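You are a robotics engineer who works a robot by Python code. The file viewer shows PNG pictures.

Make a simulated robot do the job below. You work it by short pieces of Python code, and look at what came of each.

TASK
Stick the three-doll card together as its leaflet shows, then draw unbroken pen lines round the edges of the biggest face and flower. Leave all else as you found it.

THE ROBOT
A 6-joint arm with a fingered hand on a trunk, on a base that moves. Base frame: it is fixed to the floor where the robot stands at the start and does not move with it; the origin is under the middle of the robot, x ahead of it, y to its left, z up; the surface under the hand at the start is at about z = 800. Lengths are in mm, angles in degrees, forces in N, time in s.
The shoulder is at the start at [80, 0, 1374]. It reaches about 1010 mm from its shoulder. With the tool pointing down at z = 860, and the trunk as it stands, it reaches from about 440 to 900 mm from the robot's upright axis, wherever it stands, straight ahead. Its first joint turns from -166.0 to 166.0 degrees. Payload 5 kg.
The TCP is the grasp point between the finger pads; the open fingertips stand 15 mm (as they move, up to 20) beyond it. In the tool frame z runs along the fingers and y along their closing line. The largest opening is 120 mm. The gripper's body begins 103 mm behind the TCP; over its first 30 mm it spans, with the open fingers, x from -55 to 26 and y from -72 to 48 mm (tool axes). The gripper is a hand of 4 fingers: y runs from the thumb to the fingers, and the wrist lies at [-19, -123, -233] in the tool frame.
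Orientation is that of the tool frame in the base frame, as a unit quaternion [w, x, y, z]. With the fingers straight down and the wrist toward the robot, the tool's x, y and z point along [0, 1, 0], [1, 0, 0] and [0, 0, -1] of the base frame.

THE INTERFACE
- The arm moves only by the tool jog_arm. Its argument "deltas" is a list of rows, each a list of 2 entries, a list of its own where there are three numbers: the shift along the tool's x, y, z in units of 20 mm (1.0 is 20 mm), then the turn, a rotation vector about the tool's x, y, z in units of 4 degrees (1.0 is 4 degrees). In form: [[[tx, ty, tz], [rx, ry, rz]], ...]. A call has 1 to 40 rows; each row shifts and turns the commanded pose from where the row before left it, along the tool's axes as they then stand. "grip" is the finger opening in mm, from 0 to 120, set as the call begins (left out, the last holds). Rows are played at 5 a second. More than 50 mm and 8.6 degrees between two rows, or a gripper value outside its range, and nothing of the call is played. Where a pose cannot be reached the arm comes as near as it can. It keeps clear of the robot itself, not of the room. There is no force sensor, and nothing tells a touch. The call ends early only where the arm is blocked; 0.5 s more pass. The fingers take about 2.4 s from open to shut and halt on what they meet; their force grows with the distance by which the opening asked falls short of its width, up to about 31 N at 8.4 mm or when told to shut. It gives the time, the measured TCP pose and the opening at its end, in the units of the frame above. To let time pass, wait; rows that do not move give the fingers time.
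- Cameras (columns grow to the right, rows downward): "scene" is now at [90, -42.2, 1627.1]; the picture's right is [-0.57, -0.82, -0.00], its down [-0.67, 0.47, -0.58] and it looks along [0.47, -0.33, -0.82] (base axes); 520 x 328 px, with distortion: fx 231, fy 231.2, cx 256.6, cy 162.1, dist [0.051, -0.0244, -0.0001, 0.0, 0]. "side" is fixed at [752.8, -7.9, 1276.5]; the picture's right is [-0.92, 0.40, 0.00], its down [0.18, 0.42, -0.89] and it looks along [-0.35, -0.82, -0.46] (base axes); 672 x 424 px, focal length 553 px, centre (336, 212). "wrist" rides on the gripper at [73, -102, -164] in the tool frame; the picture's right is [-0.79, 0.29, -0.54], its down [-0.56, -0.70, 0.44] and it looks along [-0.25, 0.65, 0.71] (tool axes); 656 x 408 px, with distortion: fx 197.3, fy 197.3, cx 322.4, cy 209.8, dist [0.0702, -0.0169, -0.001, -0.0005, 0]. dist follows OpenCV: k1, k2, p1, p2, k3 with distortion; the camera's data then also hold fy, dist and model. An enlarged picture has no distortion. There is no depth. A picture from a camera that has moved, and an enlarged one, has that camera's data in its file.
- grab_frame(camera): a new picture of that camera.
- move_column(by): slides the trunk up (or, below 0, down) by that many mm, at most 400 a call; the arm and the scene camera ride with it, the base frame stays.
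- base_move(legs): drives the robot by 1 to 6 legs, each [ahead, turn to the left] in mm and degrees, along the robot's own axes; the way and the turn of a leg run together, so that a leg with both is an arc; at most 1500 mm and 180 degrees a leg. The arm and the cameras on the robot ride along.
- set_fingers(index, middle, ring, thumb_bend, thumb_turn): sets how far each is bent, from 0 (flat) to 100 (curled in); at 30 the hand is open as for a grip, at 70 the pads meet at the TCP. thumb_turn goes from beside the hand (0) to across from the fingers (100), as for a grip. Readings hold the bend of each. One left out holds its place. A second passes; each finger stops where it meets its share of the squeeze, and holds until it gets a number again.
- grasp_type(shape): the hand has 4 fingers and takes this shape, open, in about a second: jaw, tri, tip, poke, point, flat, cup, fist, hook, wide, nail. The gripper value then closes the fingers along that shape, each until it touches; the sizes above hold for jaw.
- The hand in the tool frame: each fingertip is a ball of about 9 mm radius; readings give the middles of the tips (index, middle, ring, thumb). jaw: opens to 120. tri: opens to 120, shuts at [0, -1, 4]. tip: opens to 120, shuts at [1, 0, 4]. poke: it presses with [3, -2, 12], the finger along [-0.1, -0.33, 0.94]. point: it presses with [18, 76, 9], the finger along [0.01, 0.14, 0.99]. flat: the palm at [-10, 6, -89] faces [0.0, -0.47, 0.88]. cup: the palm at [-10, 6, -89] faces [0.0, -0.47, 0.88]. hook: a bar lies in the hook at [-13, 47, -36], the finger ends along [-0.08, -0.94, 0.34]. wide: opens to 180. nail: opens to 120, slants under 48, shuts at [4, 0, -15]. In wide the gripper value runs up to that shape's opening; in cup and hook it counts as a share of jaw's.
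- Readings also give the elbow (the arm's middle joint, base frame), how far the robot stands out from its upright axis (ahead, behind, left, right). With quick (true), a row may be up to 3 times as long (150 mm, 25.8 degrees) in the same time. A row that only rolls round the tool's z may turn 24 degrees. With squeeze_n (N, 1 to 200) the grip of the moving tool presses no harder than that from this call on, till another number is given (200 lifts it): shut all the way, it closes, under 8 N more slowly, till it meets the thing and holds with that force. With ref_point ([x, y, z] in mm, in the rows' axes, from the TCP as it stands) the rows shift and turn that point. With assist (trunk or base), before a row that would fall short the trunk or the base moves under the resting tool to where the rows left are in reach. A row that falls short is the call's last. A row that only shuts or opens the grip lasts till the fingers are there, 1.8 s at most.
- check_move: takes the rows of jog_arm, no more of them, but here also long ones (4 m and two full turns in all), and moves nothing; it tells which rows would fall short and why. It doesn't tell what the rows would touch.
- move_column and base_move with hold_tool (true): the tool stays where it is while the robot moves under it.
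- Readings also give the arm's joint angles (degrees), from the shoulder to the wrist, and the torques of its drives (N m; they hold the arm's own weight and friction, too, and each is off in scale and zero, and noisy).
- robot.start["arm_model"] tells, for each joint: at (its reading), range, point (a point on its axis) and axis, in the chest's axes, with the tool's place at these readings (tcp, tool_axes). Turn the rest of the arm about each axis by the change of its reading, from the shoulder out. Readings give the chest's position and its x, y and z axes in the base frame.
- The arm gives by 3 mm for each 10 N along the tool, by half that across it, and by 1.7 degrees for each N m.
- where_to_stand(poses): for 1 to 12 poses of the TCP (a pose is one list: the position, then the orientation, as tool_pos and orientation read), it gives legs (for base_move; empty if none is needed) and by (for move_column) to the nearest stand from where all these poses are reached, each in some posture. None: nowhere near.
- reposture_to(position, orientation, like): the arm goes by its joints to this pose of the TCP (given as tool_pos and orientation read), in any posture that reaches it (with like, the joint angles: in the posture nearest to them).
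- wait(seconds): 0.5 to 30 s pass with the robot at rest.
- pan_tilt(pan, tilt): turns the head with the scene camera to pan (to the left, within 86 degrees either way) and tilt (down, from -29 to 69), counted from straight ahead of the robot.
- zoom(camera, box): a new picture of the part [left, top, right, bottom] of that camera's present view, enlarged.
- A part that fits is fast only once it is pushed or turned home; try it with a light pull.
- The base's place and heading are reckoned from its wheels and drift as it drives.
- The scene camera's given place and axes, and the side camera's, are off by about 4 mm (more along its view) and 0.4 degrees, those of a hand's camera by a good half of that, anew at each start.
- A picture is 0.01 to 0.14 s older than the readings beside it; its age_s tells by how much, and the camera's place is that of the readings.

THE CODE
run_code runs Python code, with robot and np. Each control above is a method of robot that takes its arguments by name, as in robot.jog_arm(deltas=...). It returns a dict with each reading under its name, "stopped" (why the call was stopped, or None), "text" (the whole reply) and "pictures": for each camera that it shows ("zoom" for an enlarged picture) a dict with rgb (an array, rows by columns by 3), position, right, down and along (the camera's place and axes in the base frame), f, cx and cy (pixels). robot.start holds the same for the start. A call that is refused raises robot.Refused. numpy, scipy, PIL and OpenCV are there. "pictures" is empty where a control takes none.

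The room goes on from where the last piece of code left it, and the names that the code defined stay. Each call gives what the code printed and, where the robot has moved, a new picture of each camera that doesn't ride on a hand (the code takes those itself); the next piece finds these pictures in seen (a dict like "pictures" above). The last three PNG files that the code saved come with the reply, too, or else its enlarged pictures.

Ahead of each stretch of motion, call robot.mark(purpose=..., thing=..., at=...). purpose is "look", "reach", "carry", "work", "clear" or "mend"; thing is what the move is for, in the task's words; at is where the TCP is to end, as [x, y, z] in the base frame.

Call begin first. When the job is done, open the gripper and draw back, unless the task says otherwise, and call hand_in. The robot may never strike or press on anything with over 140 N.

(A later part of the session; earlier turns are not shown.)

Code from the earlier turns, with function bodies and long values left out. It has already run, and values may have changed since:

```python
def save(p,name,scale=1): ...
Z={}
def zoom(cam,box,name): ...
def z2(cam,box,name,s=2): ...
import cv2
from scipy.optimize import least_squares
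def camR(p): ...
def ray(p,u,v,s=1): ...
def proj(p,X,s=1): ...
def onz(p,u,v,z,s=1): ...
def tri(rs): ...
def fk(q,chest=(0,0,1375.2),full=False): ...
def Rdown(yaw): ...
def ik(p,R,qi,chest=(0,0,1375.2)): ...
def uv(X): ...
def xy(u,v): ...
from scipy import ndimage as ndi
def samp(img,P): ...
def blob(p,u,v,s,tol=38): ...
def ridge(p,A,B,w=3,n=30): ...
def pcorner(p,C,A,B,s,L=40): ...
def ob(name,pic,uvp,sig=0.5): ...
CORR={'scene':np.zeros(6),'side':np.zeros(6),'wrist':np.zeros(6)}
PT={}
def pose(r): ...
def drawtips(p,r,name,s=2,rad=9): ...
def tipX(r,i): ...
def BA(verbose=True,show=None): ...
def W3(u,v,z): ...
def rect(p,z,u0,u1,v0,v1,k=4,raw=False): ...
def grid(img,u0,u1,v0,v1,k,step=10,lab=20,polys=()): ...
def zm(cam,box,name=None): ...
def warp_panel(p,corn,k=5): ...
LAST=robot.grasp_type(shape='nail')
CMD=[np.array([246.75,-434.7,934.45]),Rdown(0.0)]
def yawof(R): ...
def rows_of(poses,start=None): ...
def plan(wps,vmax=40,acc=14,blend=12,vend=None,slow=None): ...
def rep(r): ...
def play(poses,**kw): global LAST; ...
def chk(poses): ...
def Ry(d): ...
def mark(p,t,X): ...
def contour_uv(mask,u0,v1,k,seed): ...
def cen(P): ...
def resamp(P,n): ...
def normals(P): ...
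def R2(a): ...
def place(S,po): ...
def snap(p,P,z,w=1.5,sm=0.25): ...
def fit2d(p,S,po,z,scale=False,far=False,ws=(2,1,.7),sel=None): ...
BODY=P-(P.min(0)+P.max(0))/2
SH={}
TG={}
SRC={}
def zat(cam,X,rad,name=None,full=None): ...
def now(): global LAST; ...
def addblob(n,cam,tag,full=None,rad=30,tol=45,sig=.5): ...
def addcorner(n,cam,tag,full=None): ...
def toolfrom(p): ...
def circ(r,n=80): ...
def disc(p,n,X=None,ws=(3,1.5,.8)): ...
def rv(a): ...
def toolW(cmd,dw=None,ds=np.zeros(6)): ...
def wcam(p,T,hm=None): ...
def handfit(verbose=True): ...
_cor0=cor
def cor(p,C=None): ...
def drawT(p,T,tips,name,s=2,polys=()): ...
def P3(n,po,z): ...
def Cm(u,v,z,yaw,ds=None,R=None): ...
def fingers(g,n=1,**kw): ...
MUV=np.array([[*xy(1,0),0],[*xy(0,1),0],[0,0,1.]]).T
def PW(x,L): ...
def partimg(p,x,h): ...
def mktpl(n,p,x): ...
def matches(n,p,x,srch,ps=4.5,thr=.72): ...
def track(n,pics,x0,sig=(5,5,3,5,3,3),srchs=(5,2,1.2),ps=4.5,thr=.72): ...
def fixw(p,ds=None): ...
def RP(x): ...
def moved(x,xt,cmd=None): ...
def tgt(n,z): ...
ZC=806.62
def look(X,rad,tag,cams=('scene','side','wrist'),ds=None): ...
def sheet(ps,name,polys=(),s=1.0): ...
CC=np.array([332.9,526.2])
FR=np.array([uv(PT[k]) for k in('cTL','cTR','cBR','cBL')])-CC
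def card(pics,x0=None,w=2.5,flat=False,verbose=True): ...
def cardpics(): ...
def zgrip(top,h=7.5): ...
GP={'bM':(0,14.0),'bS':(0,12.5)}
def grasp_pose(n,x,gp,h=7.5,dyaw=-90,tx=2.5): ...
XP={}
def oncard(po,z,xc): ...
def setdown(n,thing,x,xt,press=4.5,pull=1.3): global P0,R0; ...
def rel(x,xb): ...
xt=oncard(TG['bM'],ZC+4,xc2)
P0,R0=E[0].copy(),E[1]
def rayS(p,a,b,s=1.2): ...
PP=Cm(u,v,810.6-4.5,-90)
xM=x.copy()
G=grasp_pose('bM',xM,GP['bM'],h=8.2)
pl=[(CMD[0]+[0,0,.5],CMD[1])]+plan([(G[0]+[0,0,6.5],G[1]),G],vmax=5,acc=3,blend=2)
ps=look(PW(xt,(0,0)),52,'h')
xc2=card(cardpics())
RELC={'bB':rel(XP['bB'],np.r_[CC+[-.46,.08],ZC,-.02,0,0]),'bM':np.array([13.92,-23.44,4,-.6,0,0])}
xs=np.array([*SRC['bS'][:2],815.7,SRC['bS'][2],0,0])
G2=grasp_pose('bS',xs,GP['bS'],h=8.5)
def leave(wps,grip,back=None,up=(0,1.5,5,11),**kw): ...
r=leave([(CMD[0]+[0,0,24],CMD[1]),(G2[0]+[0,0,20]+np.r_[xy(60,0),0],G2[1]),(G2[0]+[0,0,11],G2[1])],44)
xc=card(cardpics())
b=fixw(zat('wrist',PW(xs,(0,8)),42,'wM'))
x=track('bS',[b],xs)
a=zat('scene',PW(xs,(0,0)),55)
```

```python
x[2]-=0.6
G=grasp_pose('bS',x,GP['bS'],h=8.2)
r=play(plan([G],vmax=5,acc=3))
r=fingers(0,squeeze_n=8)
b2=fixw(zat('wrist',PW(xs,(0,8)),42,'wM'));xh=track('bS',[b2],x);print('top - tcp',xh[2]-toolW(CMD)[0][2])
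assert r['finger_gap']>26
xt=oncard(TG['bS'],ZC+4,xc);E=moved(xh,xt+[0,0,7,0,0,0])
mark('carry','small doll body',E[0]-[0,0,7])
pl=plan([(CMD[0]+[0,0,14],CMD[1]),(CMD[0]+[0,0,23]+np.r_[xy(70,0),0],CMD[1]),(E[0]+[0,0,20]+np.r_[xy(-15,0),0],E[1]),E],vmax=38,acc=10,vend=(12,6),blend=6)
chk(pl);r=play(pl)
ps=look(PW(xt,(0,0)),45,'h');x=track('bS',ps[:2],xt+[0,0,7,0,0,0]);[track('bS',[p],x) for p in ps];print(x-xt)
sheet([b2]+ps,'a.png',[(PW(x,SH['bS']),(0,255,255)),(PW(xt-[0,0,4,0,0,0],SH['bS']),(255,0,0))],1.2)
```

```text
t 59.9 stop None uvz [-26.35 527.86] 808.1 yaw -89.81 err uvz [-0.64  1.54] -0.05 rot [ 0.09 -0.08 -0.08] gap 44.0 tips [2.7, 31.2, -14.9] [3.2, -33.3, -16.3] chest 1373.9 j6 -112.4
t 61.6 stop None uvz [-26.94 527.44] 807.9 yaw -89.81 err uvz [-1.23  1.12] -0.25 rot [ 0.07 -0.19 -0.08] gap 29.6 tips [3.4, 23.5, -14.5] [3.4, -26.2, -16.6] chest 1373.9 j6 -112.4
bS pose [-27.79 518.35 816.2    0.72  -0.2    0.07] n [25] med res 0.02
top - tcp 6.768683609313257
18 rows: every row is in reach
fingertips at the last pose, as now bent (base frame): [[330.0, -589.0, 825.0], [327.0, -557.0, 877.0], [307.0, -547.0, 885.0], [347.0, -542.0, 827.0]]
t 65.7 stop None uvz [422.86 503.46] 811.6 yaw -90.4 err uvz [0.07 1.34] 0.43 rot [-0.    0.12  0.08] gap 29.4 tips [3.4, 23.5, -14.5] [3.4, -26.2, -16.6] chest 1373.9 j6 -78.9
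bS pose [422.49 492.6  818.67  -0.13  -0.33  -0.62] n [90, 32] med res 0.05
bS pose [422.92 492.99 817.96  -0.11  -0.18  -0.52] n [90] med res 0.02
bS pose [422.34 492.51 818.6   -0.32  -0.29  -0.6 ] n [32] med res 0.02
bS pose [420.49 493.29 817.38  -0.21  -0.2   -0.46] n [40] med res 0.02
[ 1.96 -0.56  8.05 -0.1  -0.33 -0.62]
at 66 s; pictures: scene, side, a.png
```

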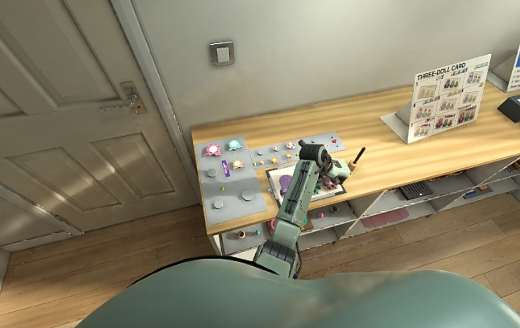

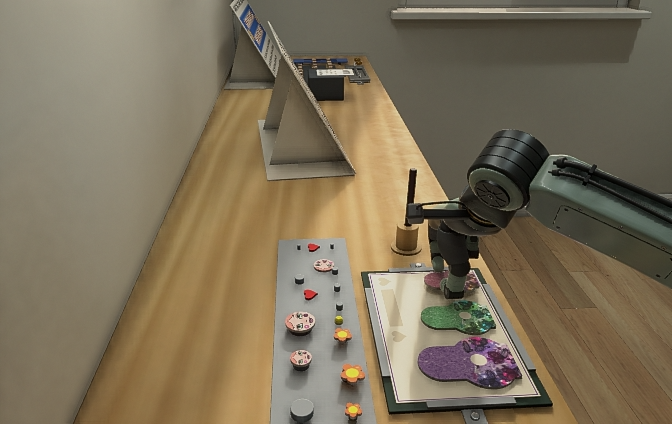

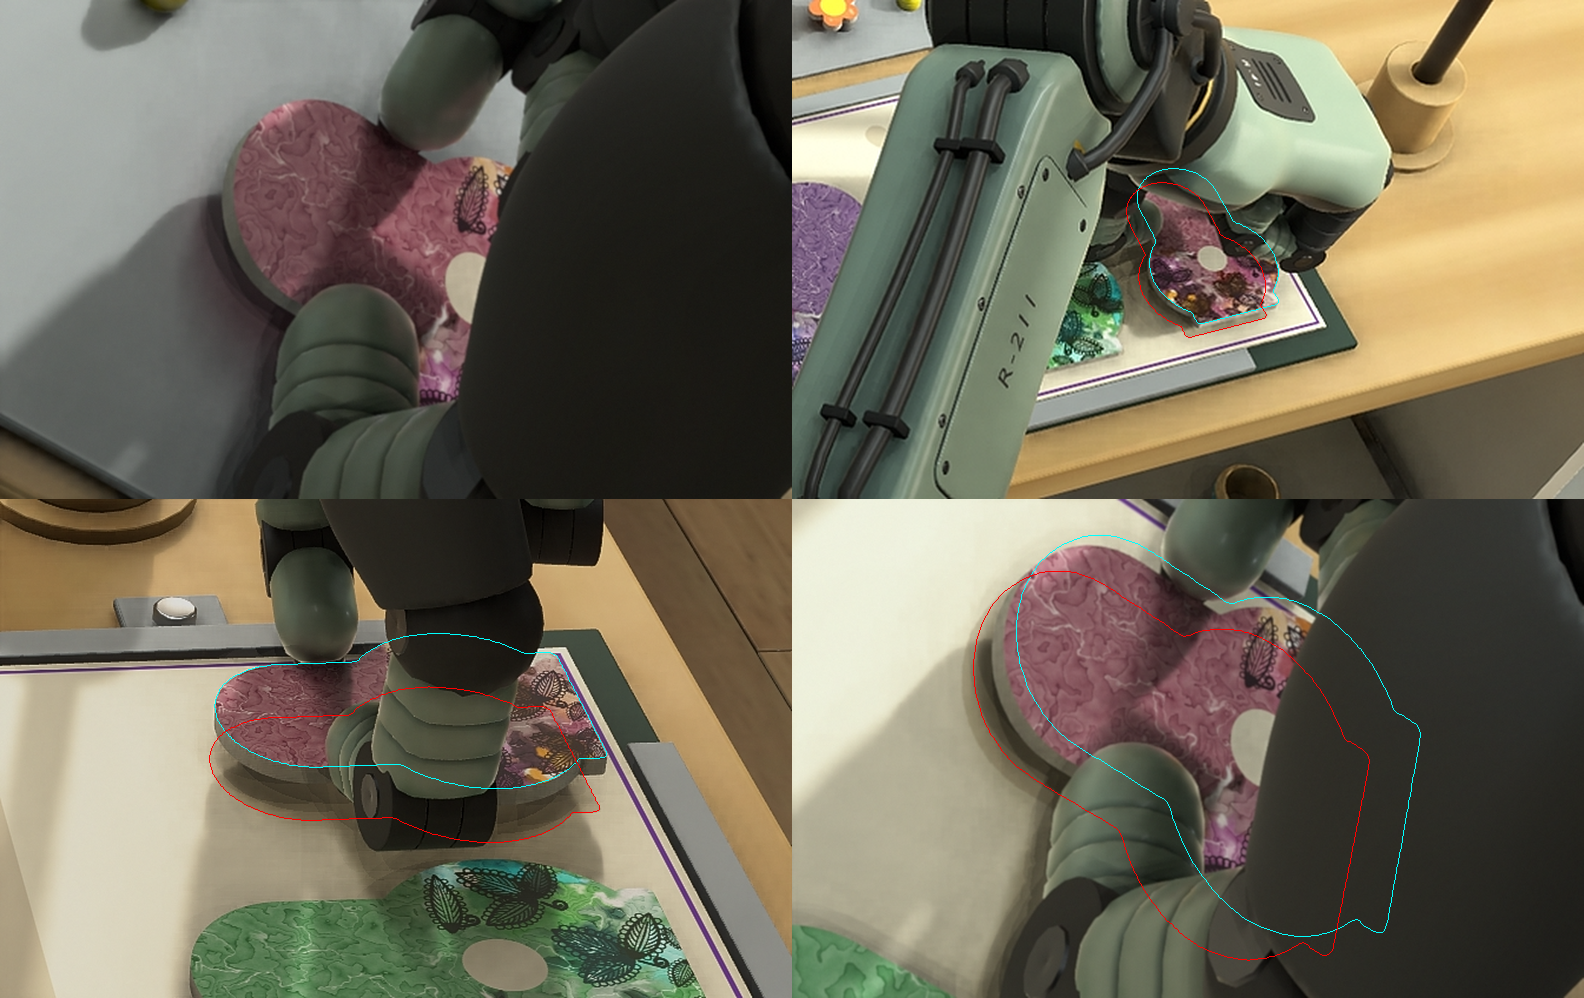

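```python
def touch(x,xt,gap=0.3):
    global P0,R0
    E=moved(x,xt);P0,R0=E[0].copy(),E[1]
    return play(plan([(P0+[0,0,3],R0),(P0+[0,0,gap],R0)],vmax=3,acc=2,blend=2))
def meas(n,xt,rad=45,cams=('scene','side'),**kw):
    global ps
    ps=look(PW(xt,(0,0)),rad,'h',cams);x=track(n,[p for p in ps if p['cam']!='wrist'],xt,**kw);print('   off',x-xt);return x
touch(x,xt);x=meas('bS',xt)
if np.hypot(*(x-xt)[:2])<0.6:
    mark('work','small doll body',P0)
    r=play([(P0+[0,0,-d],R0) for d in(.7,2,4,6,8,8.5,8.5,8.5)],grip=0,squeeze_n=20);print('torque',r['joint torques'])
    x=meas('bS',xt,cams=('scene','side','wrist'));xc2=card(cardpics());print('on card',rel(x,xc2),'want',TG['bS'][:2]-CC)
    sheet(ps,'a.png',[],1.2)
    r=play([(P0+[0,0,d],R0) for d in(-5.5,-2.5,0)]);print('torque',r['joint torques'])
    x=meas('bS',xt);xc2=card(cardpics());print('on card',rel(x,xc2),'want',TG['bS'][:2]-CC)
```

```text
t 66.8 stop None uvz [420.35 504.27] 803.0 yaw -90.51 err uvz [-0.41  1.55] -0.49 rot [ 0.05  0.31 -0.13] gap 29.4 tips [3.4, 23.5, -14.5] [3.4, -26.2, -16.6] chest 1373.9 j6 -78.1
bS pose [419.57 494.26 811.04  -0.19  -0.88   0.01] n [91, 11] med res 0.04
   off [-0.96  1.1   0.42 -0.16 -0.88  0.01]
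at 67 s; pictures: scene, side, 258_zoom.png, 260_zoom.png
```

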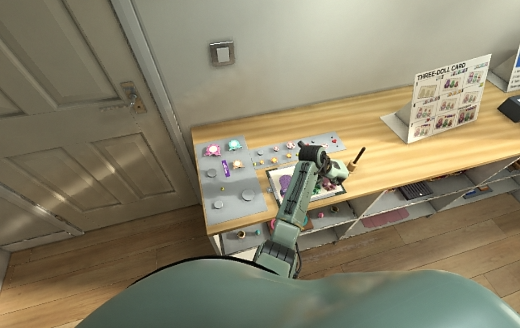

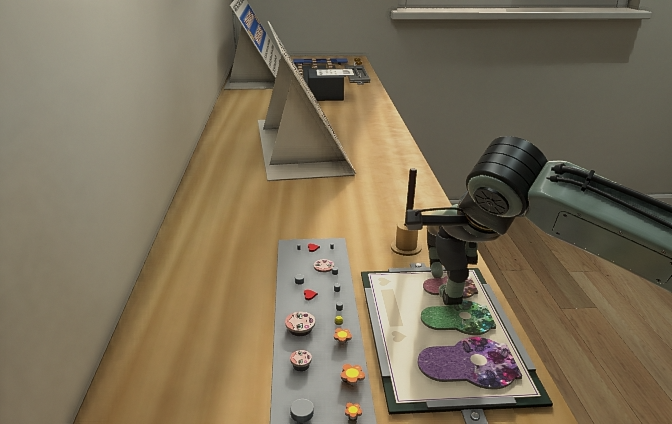

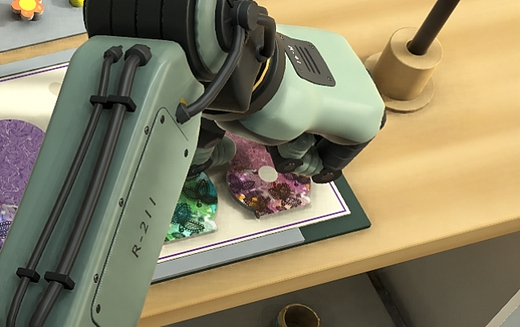

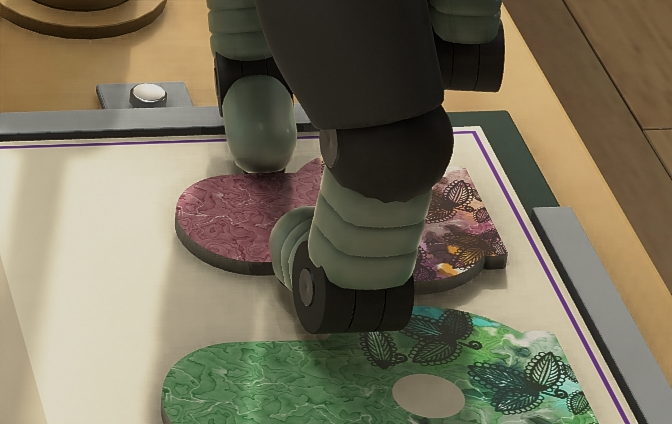

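```python
def nudge(x,xt,gain=.55,dz=0.):
    global P0
    d=-(x-xt)[:2]*gain;P0=P0+np.r_[xy(*d),0];P=CMD[0]+np.r_[xy(*d),dz]
    return play([(P,R0)])
nudge(x,xt,dz=0.2);x=meas('bS',xt)
def press(thing,depth=8.5,sq=20):
    mark('work',thing,P0)
    r=play([(P0+[0,0,-d*depth/8.5],R0) for d in(.7,2,4,6,8,8.5,8.5,8.5)],grip=0,squeeze_n=sq);print('torque',r['joint torques'])
if np.hypot(*(x-xt)[:2])<0.8:
    press('small doll body')
    x=meas('bS',xt,cams=('scene','side','wrist'));xc2=card(cardpics());print('on card',rel(x,xc2),'want',TG['bS'][:2]-CC)
    sheet(ps,'a.png',[],1.2)
    r=play([(P0+[0,0,d],R0) for d in(-5.5,-2.5,0)]);print('torque',r['joint torques'])
    x=meas('bS',xt);xc2=card(cardpics());print('on card',rel(x,xc2),'want',TG['bS'][:2]-CC)
```

```text
t 67.1 stop None uvz [420.35 504.27] 803.0 yaw -90.51 err uvz [-0.94  2.15] -0.69 rot [ 0.05  0.31 -0.13] gap 29.4 tips [3.4, 23.5, -14.5] [3.4, -26.2, -16.6] chest 1373.9 j6 -78.1
bS pose [419.77 494.2  810.44  -0.16   0.07   0.14] n [90, 30] med res 0.05
   off [-0.76  1.04 -0.18 -0.13  0.07  0.14]
at 67 s; pictures: scene, side, 264_zoom.png, 266_zoom.png
```

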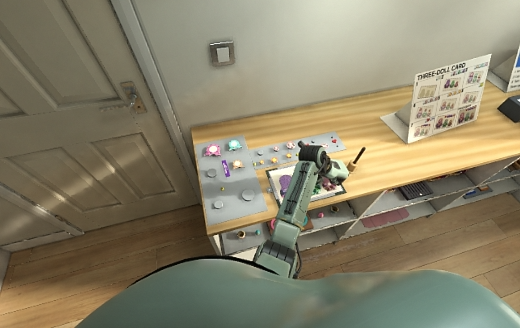

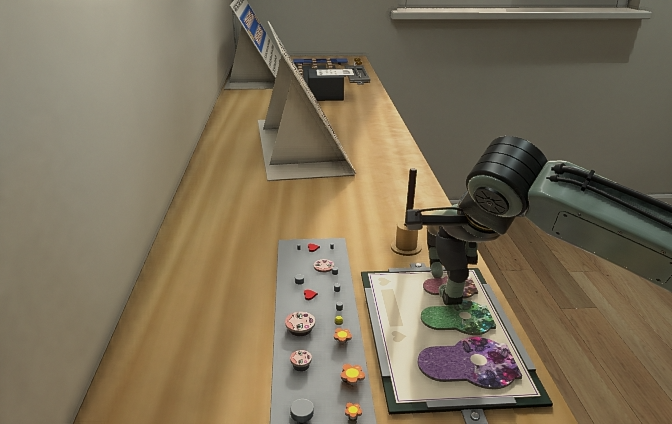

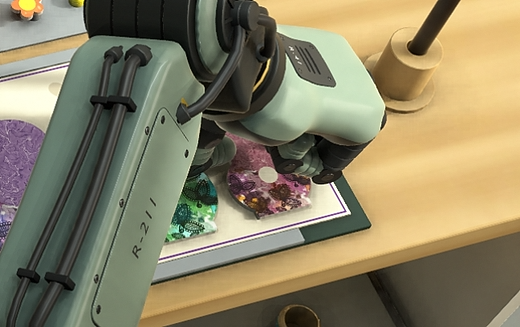

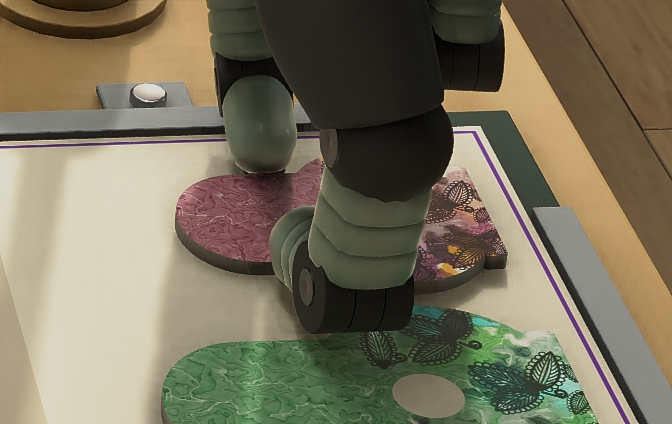

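```python
x=meas('bS',xt);xc2=card(cardpics());print('on card',rel(x,xc2),'want',TG['bS'][:2]-CC)
P0=P0+np.r_[xy(0.1,-0.3),0]
r=play([(P0+[0,0,d],R0) for d in(1.6,1.9,1.4,1.1,1.1)])
x=meas('bS',xt);xc2=card(cardpics());print('on card',rel(x,xc2),'want',TG['bS'][:2]-CC)
```

```text
bS pose [419.77 494.2  810.44  -0.16   0.07   0.14] n [90, 30] med res 0.05
   off [-0.76  1.04 -0.18 -0.13  0.07  0.14]
card d [-0.2   0.48 -0.09  0.01  0.01 -0.01] n [346, 216] res 0.03
on card [ 87.06 -32.5    3.9   -0.17   0.07   0.15] want [ 87.86 -33.57]
t 68.3 stop None uvz [422.11 503.19] 804.3 yaw -90.51 err uvz [0.72 1.37] 0.01 rot [ 0.05  0.31 -0.13] gap 29.4 tips [3.4, 23.5, -14.5] [3.4, -26.2, -16.6] chest 1373.9 j6 -78.2
bS pose [419.91 493.61 811.46  -0.25   0.1   -0.09] n [90, 32] med res 0.04
   off [-0.62  0.45  0.84 -0.22  0.1  -0.09]
card d [ 0.04  0.04  0.53 -0.08  0.01 -0.27] n [348, 213] res 0.03
on card [ 87.03 -32.5    3.91  -0.18   0.08   0.18] want [ 87.86 -33.57]
at 68 s; pictures: scene, side, 278_zoom.png, 279_zoom.png, 280_zoom.png
```

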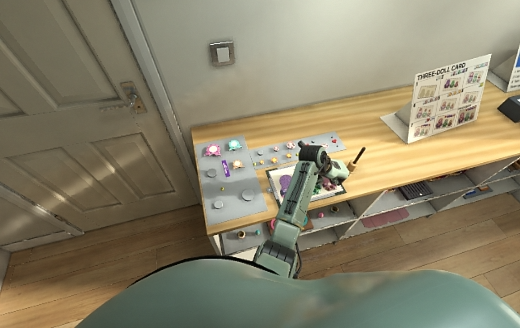

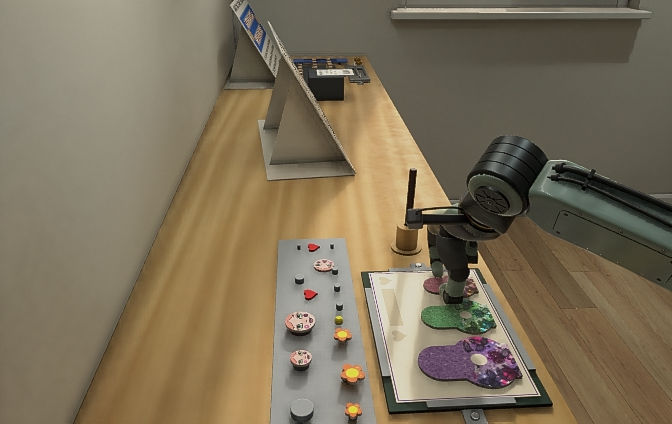

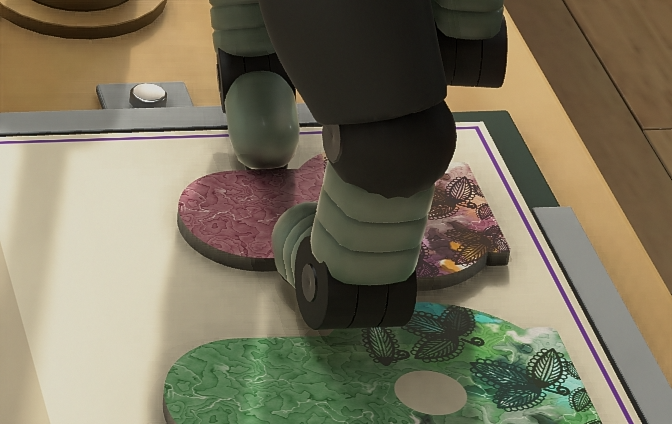

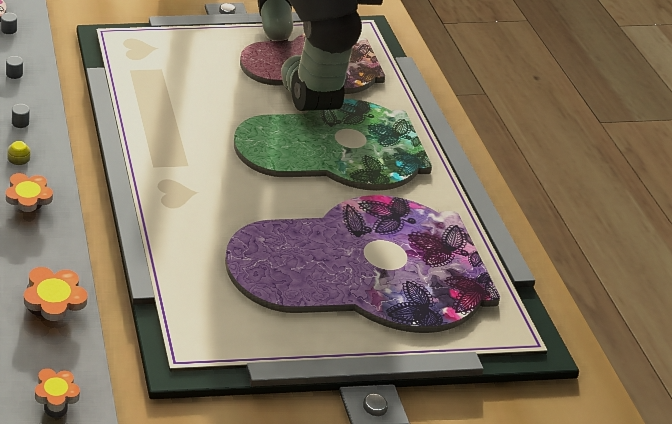

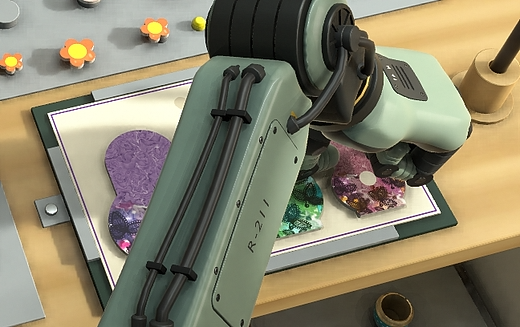

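```python
mark('work','small doll body',P0)
r=play([(P0+[0,0,d],R0) for d in(0,-1.2,-2.2,-2.2,-2.2,-1,.4,1.3,1.3)])
x=meas('bS',xt);xc2=card(cardpics());print('on card',rel(x,xc2),'want',TG['bS'][:2]-CC)
RELC['bS']=np.array([87.04,-32.5,4,-.18,0,0]);RELC['bB'][2]=4;RELC['bB'][4:]=0;print(RELC)
# scarves: outline and source pose from the first pictures
k=8;B=(60,135,745,825)
a=cv2.GaussianBlur(rect(Z['p1'],815.7,*B,k).astype(np.float32),(0,0),1.5);sat=(a.max(2)-a.min(2));m=(sat>38)&(a[...,1]>a[...,0]+15)|(a.min(2)>215)&(ndi.distance_transform_edt(~((sat>38)&(a[...,1]>a[...,0]+15)))<100)
P=contour_uv(ndi.binary_opening(m,iterations=1),B[0],B[3],k,(94,788));grid(rect(Z['p1'],815.7,*B,12),*B,12,polys=[P]).save('a.png')
```

```text
t 70.1 stop None uvz [422.02 502.84] 803.9 yaw -90.51 err uvz [0.63 1.02] -0.59 rot [ 0.06  0.42 -0.13] gap 29.5 tips [3.4, 23.5, -14.5] [3.4, -26.2, -16.6] chest 1373.8 j6 -78.2
bS pose [420.02 493.32 811.06  -0.36  -0.28  -0.11] n [90, 31] med res 0.06
   off [-0.51  0.16  0.44 -0.33 -0.28 -0.11]
card d [ 0.14 -0.19  0.19 -0.16  0.01 -0.12] n [347, 217] res 0.03
on card [ 87.08 -32.44   4.07  -0.2   -0.29   0.01] want [ 87.86 -33.57]
{'bB': array([-73.1 , -12.82,   4.  ,  -0.02,   0.  ,   0.  ]), 'bM': array([ 13.92, -23.44,   4.  ,  -0.6 ,   0.  ,   0.  ]), 'bS': array([ 87.04, -32.5 ,   4.  ,  -0.18,   0.  ,   0.  ])}
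at 70 s; pictures: scene, side, a.png
```

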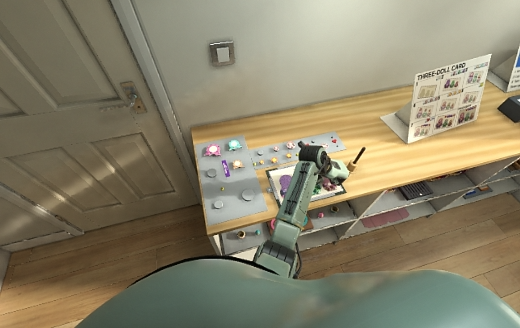

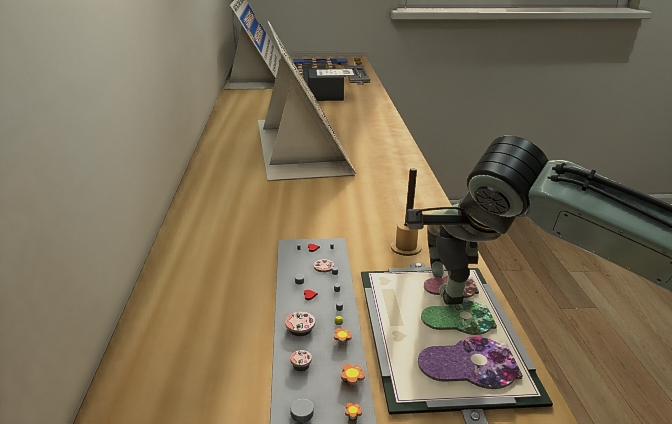

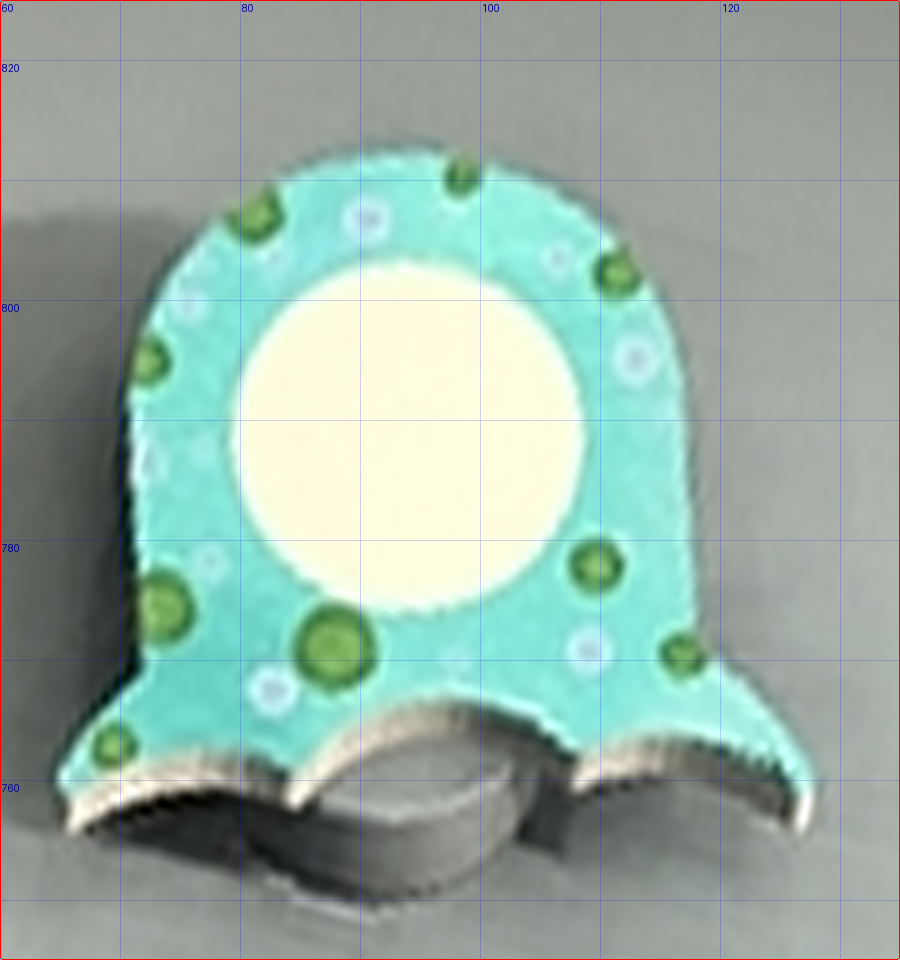

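```python
SC={'B':1.0,'M':.8113,'S':.6497}
up=lambda sc:(lambda S:S[:,1]>-1*sc)
for n,key,cen_,yaw in(('scM','M',(94,788.6),2),('scB','B',(-1.7,784),-17),('scS','S',(84.5,677.9),-1)):
    sc=SC[key];o=np.array(cen_)-R2(yaw)@np.array([0,30*sc])
    x,e=fit2d(Z['p1'],BODY*sc,(*o,yaw),815.7,sel=up(sc),far=1.25,ws=(2.5,1.5,.8));x2,e2=fit2d(Z['wa'],BODY*sc,x[:3],815.7,sel=up(sc),far=1.2)
    SRC[n]=x[:3];d=R2(-x[2])@(uv(PT[n])-x[:2]);print(n,x,e,x2,e2,'disc in part frame',d,d/sc)
bot=np.array([(127.3,758.7),(123,762),(117,763.8),(112,763.5),(108,762),(103,765.5),(97,766.9),(92,766.3),(88,764.3),(84.2,760.5),(81,762),(76,762.5),(70,760.8),(66,758.2)])
bot=(bot-SRC['scM'][:2])@R2(SRC['scM'][2])/SC['M'];print(bot)
top=BODY[BODY[:,1]>-4.5];ang=np.arctan2(top[:,1]+10,top[:,0]);top=top[np.argsort(-ang)]
SCARF=resamp(np.r_[top,bot],300)
for key in 'BMS':
    n='sc'+key;SH[n]=SCARF*SC[key];mktpl(n,Z['p1'],[*SRC[n][:2],815.7,SRC[n][2],0,0])
B=(-60,140,640,825);grid(rect(Z['p1'],815.7,*B,6),*B,6,polys=[place(SH[n],SRC[n]) for n in('scB','scM','scS')]).save('a.png')
for n,gp in(('scB',(0,22)),('scM',(0,18)),('scS',(0,14))):
    G=grasp_pose(n,np.array([*SRC[n][:2],815.7,SRC[n][2],0,0]),gp)
    for H in(1374,1330,1300):
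        print(n,H,[ '%.0f/%.0f/%.0f'%(e,q[5],q[3]) for q,e in[ik(G[0]+[0,0,dz],G[1],LAST['joint angles'],(0,0,H)) for dz in(0,25)]])
```

```text
scM [ 95.16 763.99   3.04   1.  ] 0.14936512240558533 [ 95.27 764.58   2.92   1.  ] 0.22251951950545545 disc in part frame [ 0.15 24.65] [ 0.19 30.39]
scB [ -9.88 754.84 -15.66   1.  ] 0.1586213791929324 [ -9.65 755.18 -14.99   1.  ] 0.4066229354254536 disc in part frame [-0.03 30.3 ] [-0.03 30.3 ]
scS [ 84.3  658.2   -0.43   1.  ] 0.13654219190149916 [ 84.28 658.27  -0.81   1.  ] 0.19577812799567645 disc in part frame [ 0.02 19.72] [ 0.03 30.35]
[[ 39.22  -8.61]
 [ 34.14  -4.26]
 [ 26.87  -1.66]
 [ 20.7   -1.7 ]
 [ 15.68  -3.28]
 [  9.75   1.35]
 [  2.46   3.46]
 [ -3.73   3.05]
 [ -8.79   0.85]
 [-13.71  -3.58]
 [-17.55  -1.52]
 [-23.68  -0.58]
 [-31.17  -2.28]
 [-36.27  -5.22]]
scB 1374 ['31/-84/12', '23/-87/12']
scB 1330 ['17/-89/12', '11/-91/12']
scB 1300 ['9/-92/12', '3/-94/12']
scM 1374 ['2/-72/12', '0/-81/29']
scM 1330 ['0/-85/35', '0/-89/42']
scM 1300 ['0/-90/43', '0/-93/47']
scS 1374 ['0/-96/68', '0/-100/72']
scS 1330 ['0/-102/74', '0/-105/78']
scS 1300 ['0/-106/78', '0/-108/81']
at 70 s; pictures: a.png
```

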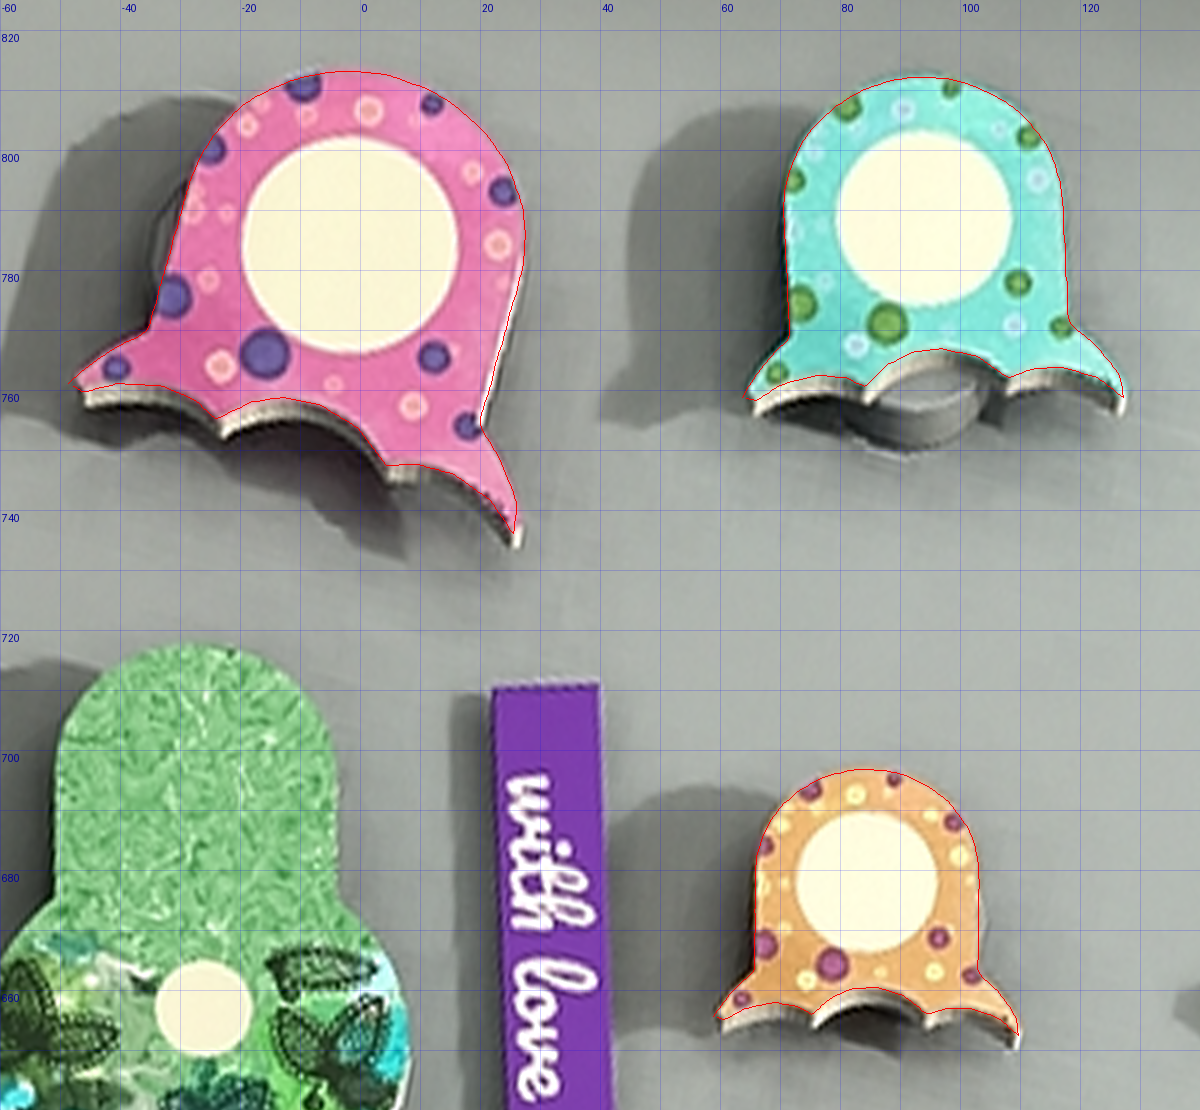

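```python
todo={'scB':(-4,776,810,-105.7),'scM':(94,782,809,-87),'scS':(84,672,809,-90),'tB':(260,536,809,-90),'tM':(347,520,808,-90),'tS':(420,507,808,-90),
'fB':(342,714,809,-90),'fS':(272,714,809,-90),'fM':(499,683,799,0),'fM-10':(499,683,799,-12),'flS':(187,659,809,-60),'tfB':(262,498,808,-60),'tfB90':(262,498,808,-90),'gem1':(0,577,798,-45),'h1':(417,697,799,-90),'h2':(549,688,799,-45),'h2_90':(549,688,799,-90),
'ban':(33,676,799,-88),'tban':(378,586,803,0),'pen':(550,531,905,-60),'penup':(550,531,960,-60),'draw':(260,520,915,-60),'draw0':(260,490,915,-30)}
for k,(u,v,z,yw) in todo.items():
    o=[]
    for H in(1290,1260,1235):
        o.append(' '.join('%2.0f/%4.0f/%3.0f'%(e,q[5],q[3]) for q,e in[ik(Cm(u,v,z+dz,yw)[0],Ry(yw),LAST['joint angles'],(0,0,H)) for dz in(0,25)]))
    print('%6s'%k,' | '.join(o))
```

```text
scB  8/ -93/ 12  2/ -95/ 12 |  1/ -95/ 12  0/-103/ 26 |  0/-103/ 25  0/-108/ 32
   scM  0/ -91/ 43  0/ -94/ 48 |  0/ -95/ 48  0/ -98/ 52 |  0/ -98/ 52  0/-101/ 55
   scS  0/-107/ 79  0/-109/ 82 |  0/-110/ 82  0/-113/ 84 |  0/-113/ 84  0/-115/ 86
    tB  0/-102/102  0/-105/105 |  0/-105/105  0/-109/107 |  0/-109/107  0/-112/109
    tM  0/ -95/ 98  0/ -99/100 |  0/ -99/100  0/-102/103 |  0/-102/103  0/-105/104
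    tS  0/ -90/ 91  0/ -93/ 94 |  0/ -94/ 94  0/ -97/ 96 |  0/ -97/ 96  0/-100/ 98
    fB  0/ -83/ 50  0/ -86/ 54 |  0/ -87/ 54  0/ -90/ 58 |  0/ -90/ 58  0/ -93/ 60
    fS  0/ -90/ 59  0/ -93/ 62 |  0/ -93/ 63  0/ -96/ 66 |  0/ -96/ 66  0/ -99/ 68
    fM 18/ -53/ 12 12/ -55/ 12 | 11/ -56/ 12  5/ -58/ 12 |  5/ -58/ 12  0/ -62/ 15
 fM-10  3/ -48/ 12  0/ -56/ 25 |  0/ -57/ 26  0/ -63/ 34 |  0/ -63/ 34  0/ -67/ 38
   flS  0/ -88/ 93  0/ -92/ 95 |  0/ -92/ 95  0/ -96/ 98 |  0/ -96/ 98  0/ -99/ 99
   tfB  0/ -90/116  0/ -94/118 |  0/ -94/119  0/ -99/121 |  0/ -99/121  0/-103/123
 tfB90  0/-102/109  0/-105/111 |  0/-106/112  0/-109/114 |  0/-109/114  0/-113/116
  gem1  0/ -95/113  0/ -98/116 |  0/ -99/116  0/-103/119 |  0/-103/119  0/-106/121
    h1  0/ -74/ 40  0/ -78/ 45 |  0/ -79/ 46  0/ -82/ 50 |  0/ -82/ 49  0/ -85/ 53
    h2 10/ -39/ 12  3/ -41/ 12 |  1/ -42/ 12  0/ -51/ 26 |  0/ -51/ 26  0/ -57/ 33
 h2_90 32/ -54/ 12 25/ -56/ 12 | 24/ -57/ 12 18/ -59/ 12 | 18/ -59/ 12 13/ -61/ 12
   ban  0/-107/ 77  0/-110/ 80 |  0/-110/ 80  0/-113/ 83 |  0/-113/ 83  3/-115/ 85
  tban  0/ -83/ 79  0/ -87/ 81 |  0/ -87/ 82  0/ -90/ 84 |  0/ -90/ 84  0/ -93/ 86
   pen  0/ -82/ 78  0/ -86/ 80 |  0/ -86/ 80  0/ -89/ 81 |  0/ -89/ 81  0/ -92/ 82
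 penup  0/ -89/ 81  0/ -92/ 82 |  0/ -92/ 83  0/ -95/ 83 |  0/ -95/ 83  0/ -98/ 83
  draw  0/-106/122  0/-110/123 |  0/-111/123  0/-114/124 |  0/-114/124 12/-115/125
 draw0  0/-105/127  0/-109/128 |  0/-110/128  0/-114/129 |  0/-114/129 12/-115/130
at 70 s; pictures: none, as the robot has not moved
```

```python
GP.update({'scB':(0,22.),'scM':(0,18.),'scS':(0,14.5)})
xs=np.array([*SRC['scB'][:2],815.7,SRC['scB'][2],0,0]);G=grasp_pose('scB',xs,GP['scB'],h=10,tx=2)
mark('clear','small doll body',P0+[0,0,25])
r=play([(P0+[0,0,.2],R0),(P0+[0,0,-.2],R0)])
mark('reach','big scarf',G[0])
r=leave([(CMD[0]+[0,0,30],CMD[1]),(G[0]+[0,0,134+16],G[1])],52.5,up=(0,1.5,5,11),vmax=45)
h0=r['chest position'][2]
r=robot.move_column(by=-134);LAST=r;CMD[0]=CMD[0]+[0,0,r['chest position'][2]-h0];rep(r)
p=zm('scene',[150,100,400,257]);save(p,'a.png',2)
```

```text
t 70.8 stop None uvz [420.45 501.87] 802.3 yaw -90.51 err uvz [-0.94  0.05] -0.69 rot [ 0.05  0.31 -0.13] gap 29.6 tips [3.4, 23.5, -14.5] [3.4, -26.2, -16.6] chest 1373.9 j6 -78.0
t 76.3 stop None uvz [ -4.75 773.29] 958.3 yaw -105.36 err uvz [-0.96  0.87] -1.56 rot [0.11 0.41 0.17] gap 53.0 tips [2.0, 35.4, -11.1] [1.0, -36.7, -12.2] chest 1373.9 j6 -105.3
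t 78.3 stop None uvz [ -5.6  772.99] 827.1 yaw -105.36 err uvz [-1.81  0.57] 0.24 rot [0.18 0.27 0.17] gap 53.0 tips [2.0, 35.4, -11.1] [1.0, -36.7, -12.2] chest 1240.9 j6 -105.4
at 78 s; pictures: scene, side, a.png
```

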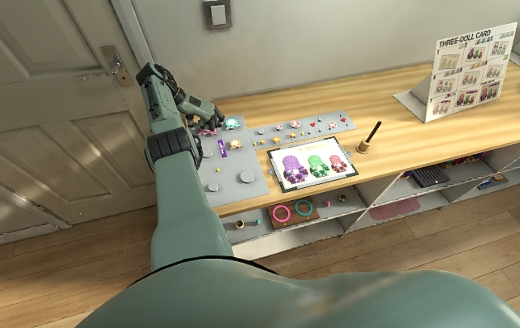

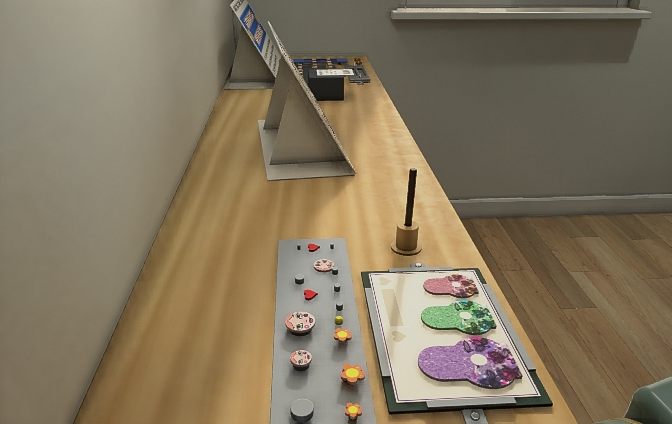

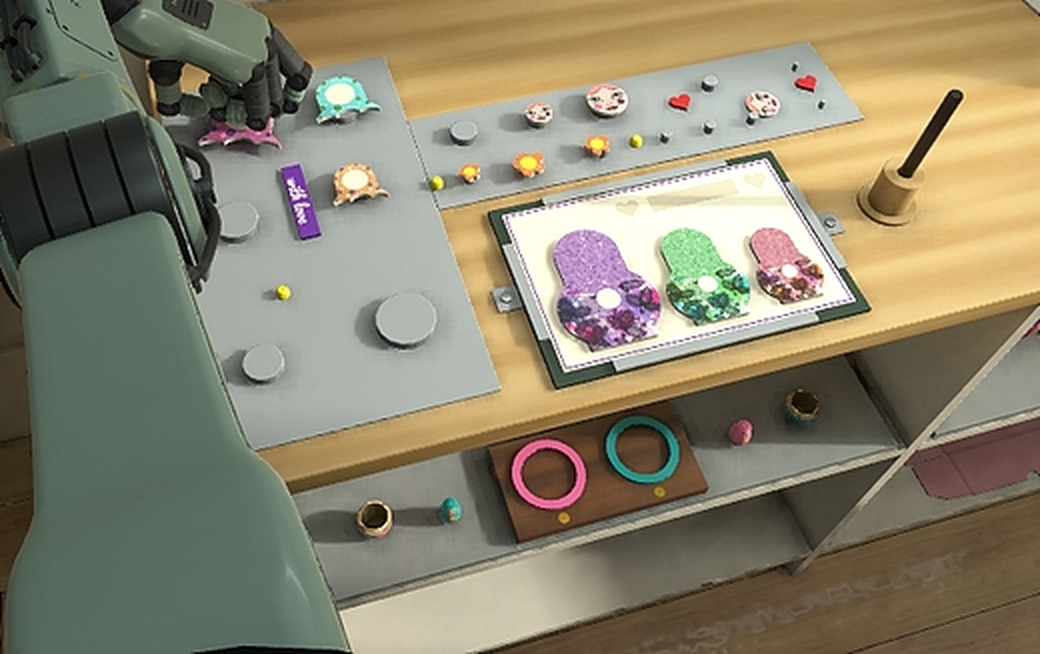

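```python
def cardpics():return [zm('side',[355,262,565,424]),zat('scene',W3(333,526,807),115)]
cp=cardpics();xc=card(cp[:1],flat=True);card(cp[1:],flat=True)
full=robot.grab_frame(camera='scene')['pictures']['scene']
def rescene(names,xc):
    O=[]
    for n in names:
        p=zat('scene',PT[n],20,None,full);x,e,w=disc(p,n);O.append((p,PT[n].copy(),w));print(n,x[:2]-uv(PT[n]))
    for i,n in enumerate(('cTL','cTR','cBR','cBL')):
        p,w=addcorner(n,'scene','r',full);O.append((p,PW(xc,FR[i]),w))
    c0=CORR['scene'].copy()
    def f(c):return np.r_[np.concatenate([(proj(_cor0(p,{'scene':c}),X)-w)/.2 for p,X,w in O]),(c-c0)/[1,1,1,.1,.1,.1]]
    s=least_squares(f,c0);print(c0,'->',s.x,np.round(s.fun[:-6]*.2,2));return s.x
newc=rescene(['flS','flB','flM','scM','scS'],xc)
for k,p in Z.items():
    if p.get('cam')=='scene' and 'fix' not in p and p['position'][2]>1600:p['fix']={**_cor0(p)}
CORR['scene']=newc
xc=card(cardpics())
for n in('bB','bM','bS'):
    x=track(n,look(PW(xc,RELC[n][:2]),55,'h',('scene','side')),oncard([*(RELC[n][:2]+CC),RELC[n][3]],ZC+4,xc));print('   on card',rel(x,xc),RELC[n])
b=fixw(zat('wrist',PW(xs,(0,25)),45,'wM'));x=track('scB',[b],xs);print(x-xs)
sheet([b,zat('scene',PW(xs,(0,20)),50)],'a.png',[(PW(x,SH['scB']),(255,0,0))],1.2)
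```

```text
card d [-0.09  0.06 -0.   -0.12  0.    0.  ] n [363] res 0.04
card d [ 0.68  0.24  0.   -0.11 -0.   -0.  ] n [402] res 0.08
flS [0.49 0.15]
flB [0.66 0.25]
flM [0.81 0.53]
scM [0.5  0.68]
scS [0.49 0.53]
cTL pred [260.42 163.62] seen [261.23 162.6 ]
cTR pred [262.17 163.6 ] seen [263.24 163.35]
cBR pred [262.26 163.5 ] seen [264.02 163.13]
cBL pred [260.62 163.99] seen [261.13 163.14]
[-3.05 -2.06  5.62 -0.41 -0.03  0.25] -> [-3.78 -1.34  6.76 -0.44 -0.04  0.24] [ 0.07 -0.3  -0.02 -0.15  0.04  0.16 -0.08  0.19 -0.03  0.18  0.01  0.03  0.38 -0.24 -0.39  0.16  0.03 -0.01]
card d [-0.07  0.08 -0.03 -0.13 -0.06  0.01] n [365, 402] res 0.07
bB pose [259.6  513.67 810.64  -0.16  -0.01   0.13] n [470, 470] med res 0.03
   on card [-73.2  -12.79   4.02  -0.03   0.05   0.12] [-73.1  -12.82   4.    -0.02   0.     0.  ]
bM pose [346.63 502.82 810.51  -0.75   0.02   0.18] n [295, 295] med res 0.02
   on card [ 13.85 -23.44   3.9   -0.62   0.08   0.17] [ 13.92 -23.44   4.    -0.6    0.     0.  ]
bS pose [419.61 493.57 810.5   -0.45  -0.02   0.15] n [163, 159] med res 0.04
   on card [ 86.85 -32.52   3.89  -0.31   0.04   0.14] [ 87.04 -32.5    4.    -0.18   0.     0.  ]
scB pose [ -8.63 754.71 816.66 -15.93  -0.19   0.29] n [42] med res 0.05
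[ 1.25 -0.13  0.96 -0.27 -0.19  0.29]
at 78 s; pictures: a.png
```

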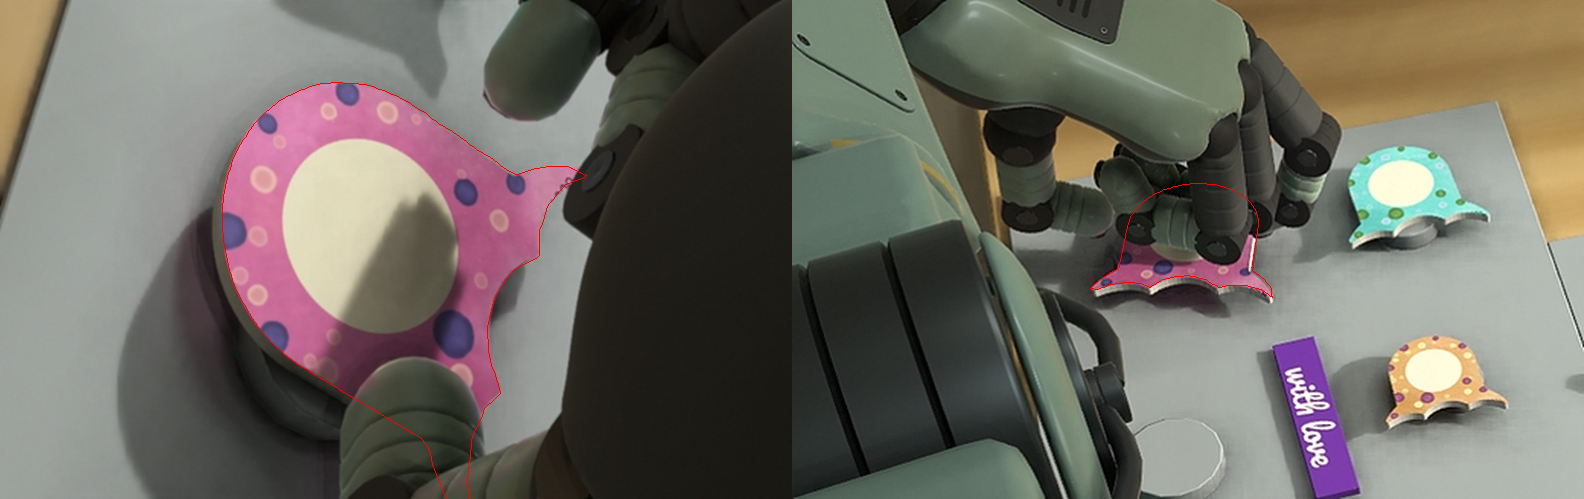

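```python
INNER={}
for key in 'BMS':INNER['sc'+key]=[circ(18.15*SC[key],90)+[0,30.33*SC[key]]]
def edges(n,p,x,w):
    c=cor(p);out=[];Rm=RP(x);O=(c['position']-MUV@x[:3])@Rm
    for j,L in enumerate([SH[n]]+INNER.get(n,[])):
        N=normals(L);ts=np.arange(-w-.8,w+.81,.05);pix=proj(c,PW(x,L[:,None]+ts[None,:,None]*N[:,None]));H,Wd=p['rgb'].shape[:2]
        ok=((pix[...,0]>2)&(pix[...,0]<Wd-2)&(pix[...,1]>2)&(pix[...,1]<H-2)).all(1)
        col=samp(p['rgb'],pix);g=np.linalg.norm(ndi.gaussian_filter1d(col,5,axis=1,order=1),axis=2)/.05;g[:,np.abs(ts)>w]=0;i=g.argmax(1)
        ok&=(g.max(1)>12)&(np.abs(ts[i])<w-.06)
        ins=col[:,:6].mean(1);outs=col[:,-6:].mean(1)
        chroma=lambda a:(a.max(1)-a.min(1))/(a.max(1)+8)
        hand=lambda a:(a.max(1)<62)&(chroma(a)<.3)|((a[:,1]>=a[:,0])&(a[:,1]>=a[:,2])&(chroma(a)<.27)&(a.max(1)<135))
        ok&=~hand(ins)
        if j==0:
            d=O[:2]-L;d/=np.linalg.norm(d,axis=1)[:,None];dn=np.sum(d*N,1);ok&=(dn<0.0)|(dn>0.45)
            if n in USE:ok&=USE[n](L)
        else:ok&=~hand(outs)
        out.append((L[ok],N[ok],proj(c,PW(x,L[ok]+ts[i][ok,None]*N[ok]))))
    return [np.concatenate(a) for a in zip(*out)]
USE={n:(lambda L,s=SC[n[2]]:L[:,1]>8*s) for n in('scB','scM','scS')}
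def track2(n,pics,x0,sig=(5,5,3,5,2,2),srchs=(4,1.5),ws=(1,.6),ps=4,thr=.72,verbose=True):
    x=np.array(x0,float);x0=x.copy()
    for sr,w in [(s,None) for s in srchs]+[(1.2 if srchs else None,w) for w in ws]:
        M=[(cor(p),*matches(n,p,x,sr,ps,thr)) for p in pics] if sr else []
        Eg=[(cor(p),*edges(n,p,x,w)) for p in pics] if w else []
        def f(y):
            r=[(y-x0)/np.array(sig)*.3];Rm=RP(y);o=MUV@y[:3]
            for c,L,wp in M:
                if len(L):r.append((proj(c,PW(y,L))-wp).ravel()*np.linalg.norm(o-c['position'])/c['f'])
            for c,l,nn,wp in Eg:
                if not len(l):continue
                D=np.c_[(wp[:,0]-c['cx'])/c['f'],(wp[:,1]-c['cy'])/c['f'],np.ones(len(l))]@camR(c)@Rm;O=(c['position']-o)@Rm;Q=O+D*(-O[2]/D[:,2:3]);r.append(.7*np.sum((Q[:,:2]-l)*nn,1))
            return np.concatenate(r)
        s=least_squares(f,x,loss='soft_l1',f_scale=.3);s=least_squares(f,s.x,loss='cauchy',f_scale=.2);x=s.x
    if verbose:print(n,'pose',x,'n',[len(m[1]) for m in M],[len(m[1]) for m in Eg],'med res',np.median(np.abs(s.fun[6:])).round(2) if len(s.fun)>6 else None)
    return x
x=track2('scB',[b],x);x[2]-=.5
G=grasp_pose('scB',x,GP['scB'],h=9.4,tx=2)
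r=play(plan([(G[0]+[0,0,6],G[1]),G],vmax=5,acc=3,blend=3))
r=fingers(0,squeeze_n=8)
b2=fixw(zat('wrist',PW(xs,(0,25)),45,'wM'));xh=track2('scB',[b2],x);print('top - tcp',xh[2]-toolW(CMD)[0][2])
save(b2,'a.png',2)
```

```text
scB pose [ -8.69 754.76 816.76 -15.98  -0.23   0.83] n [62] [214] med res 0.07
t 79.7 stop None uvz [ -3.14 773.22] 811.1 yaw -105.72 err uvz [-0.65  0.9 ] 1.28 rot [-0.03 -0.03  0.14] gap 52.7 tips [2.0, 35.4, -11.1] [1.5, -35.2, -13.6] chest 1240.9 j6 -102.7
t 80.8 stop None uvz [ -2.86 771.83] 809.8 yaw -105.72 err uvz [-0.38 -0.48] -0.02 rot [-0.14  0.01  0.14] gap 50.3 tips [1.6, 33.9, -12.9] [2.2, -35.2, -14.2] chest 1240.8 j6 -102.6
scB pose [ -8.57 755.61 816.3  -15.53  -0.21   1.09] n [58] [204] med res 0.07
top - tcp 5.641460638337094
at 81 s; pictures: scene, side, a.png
```

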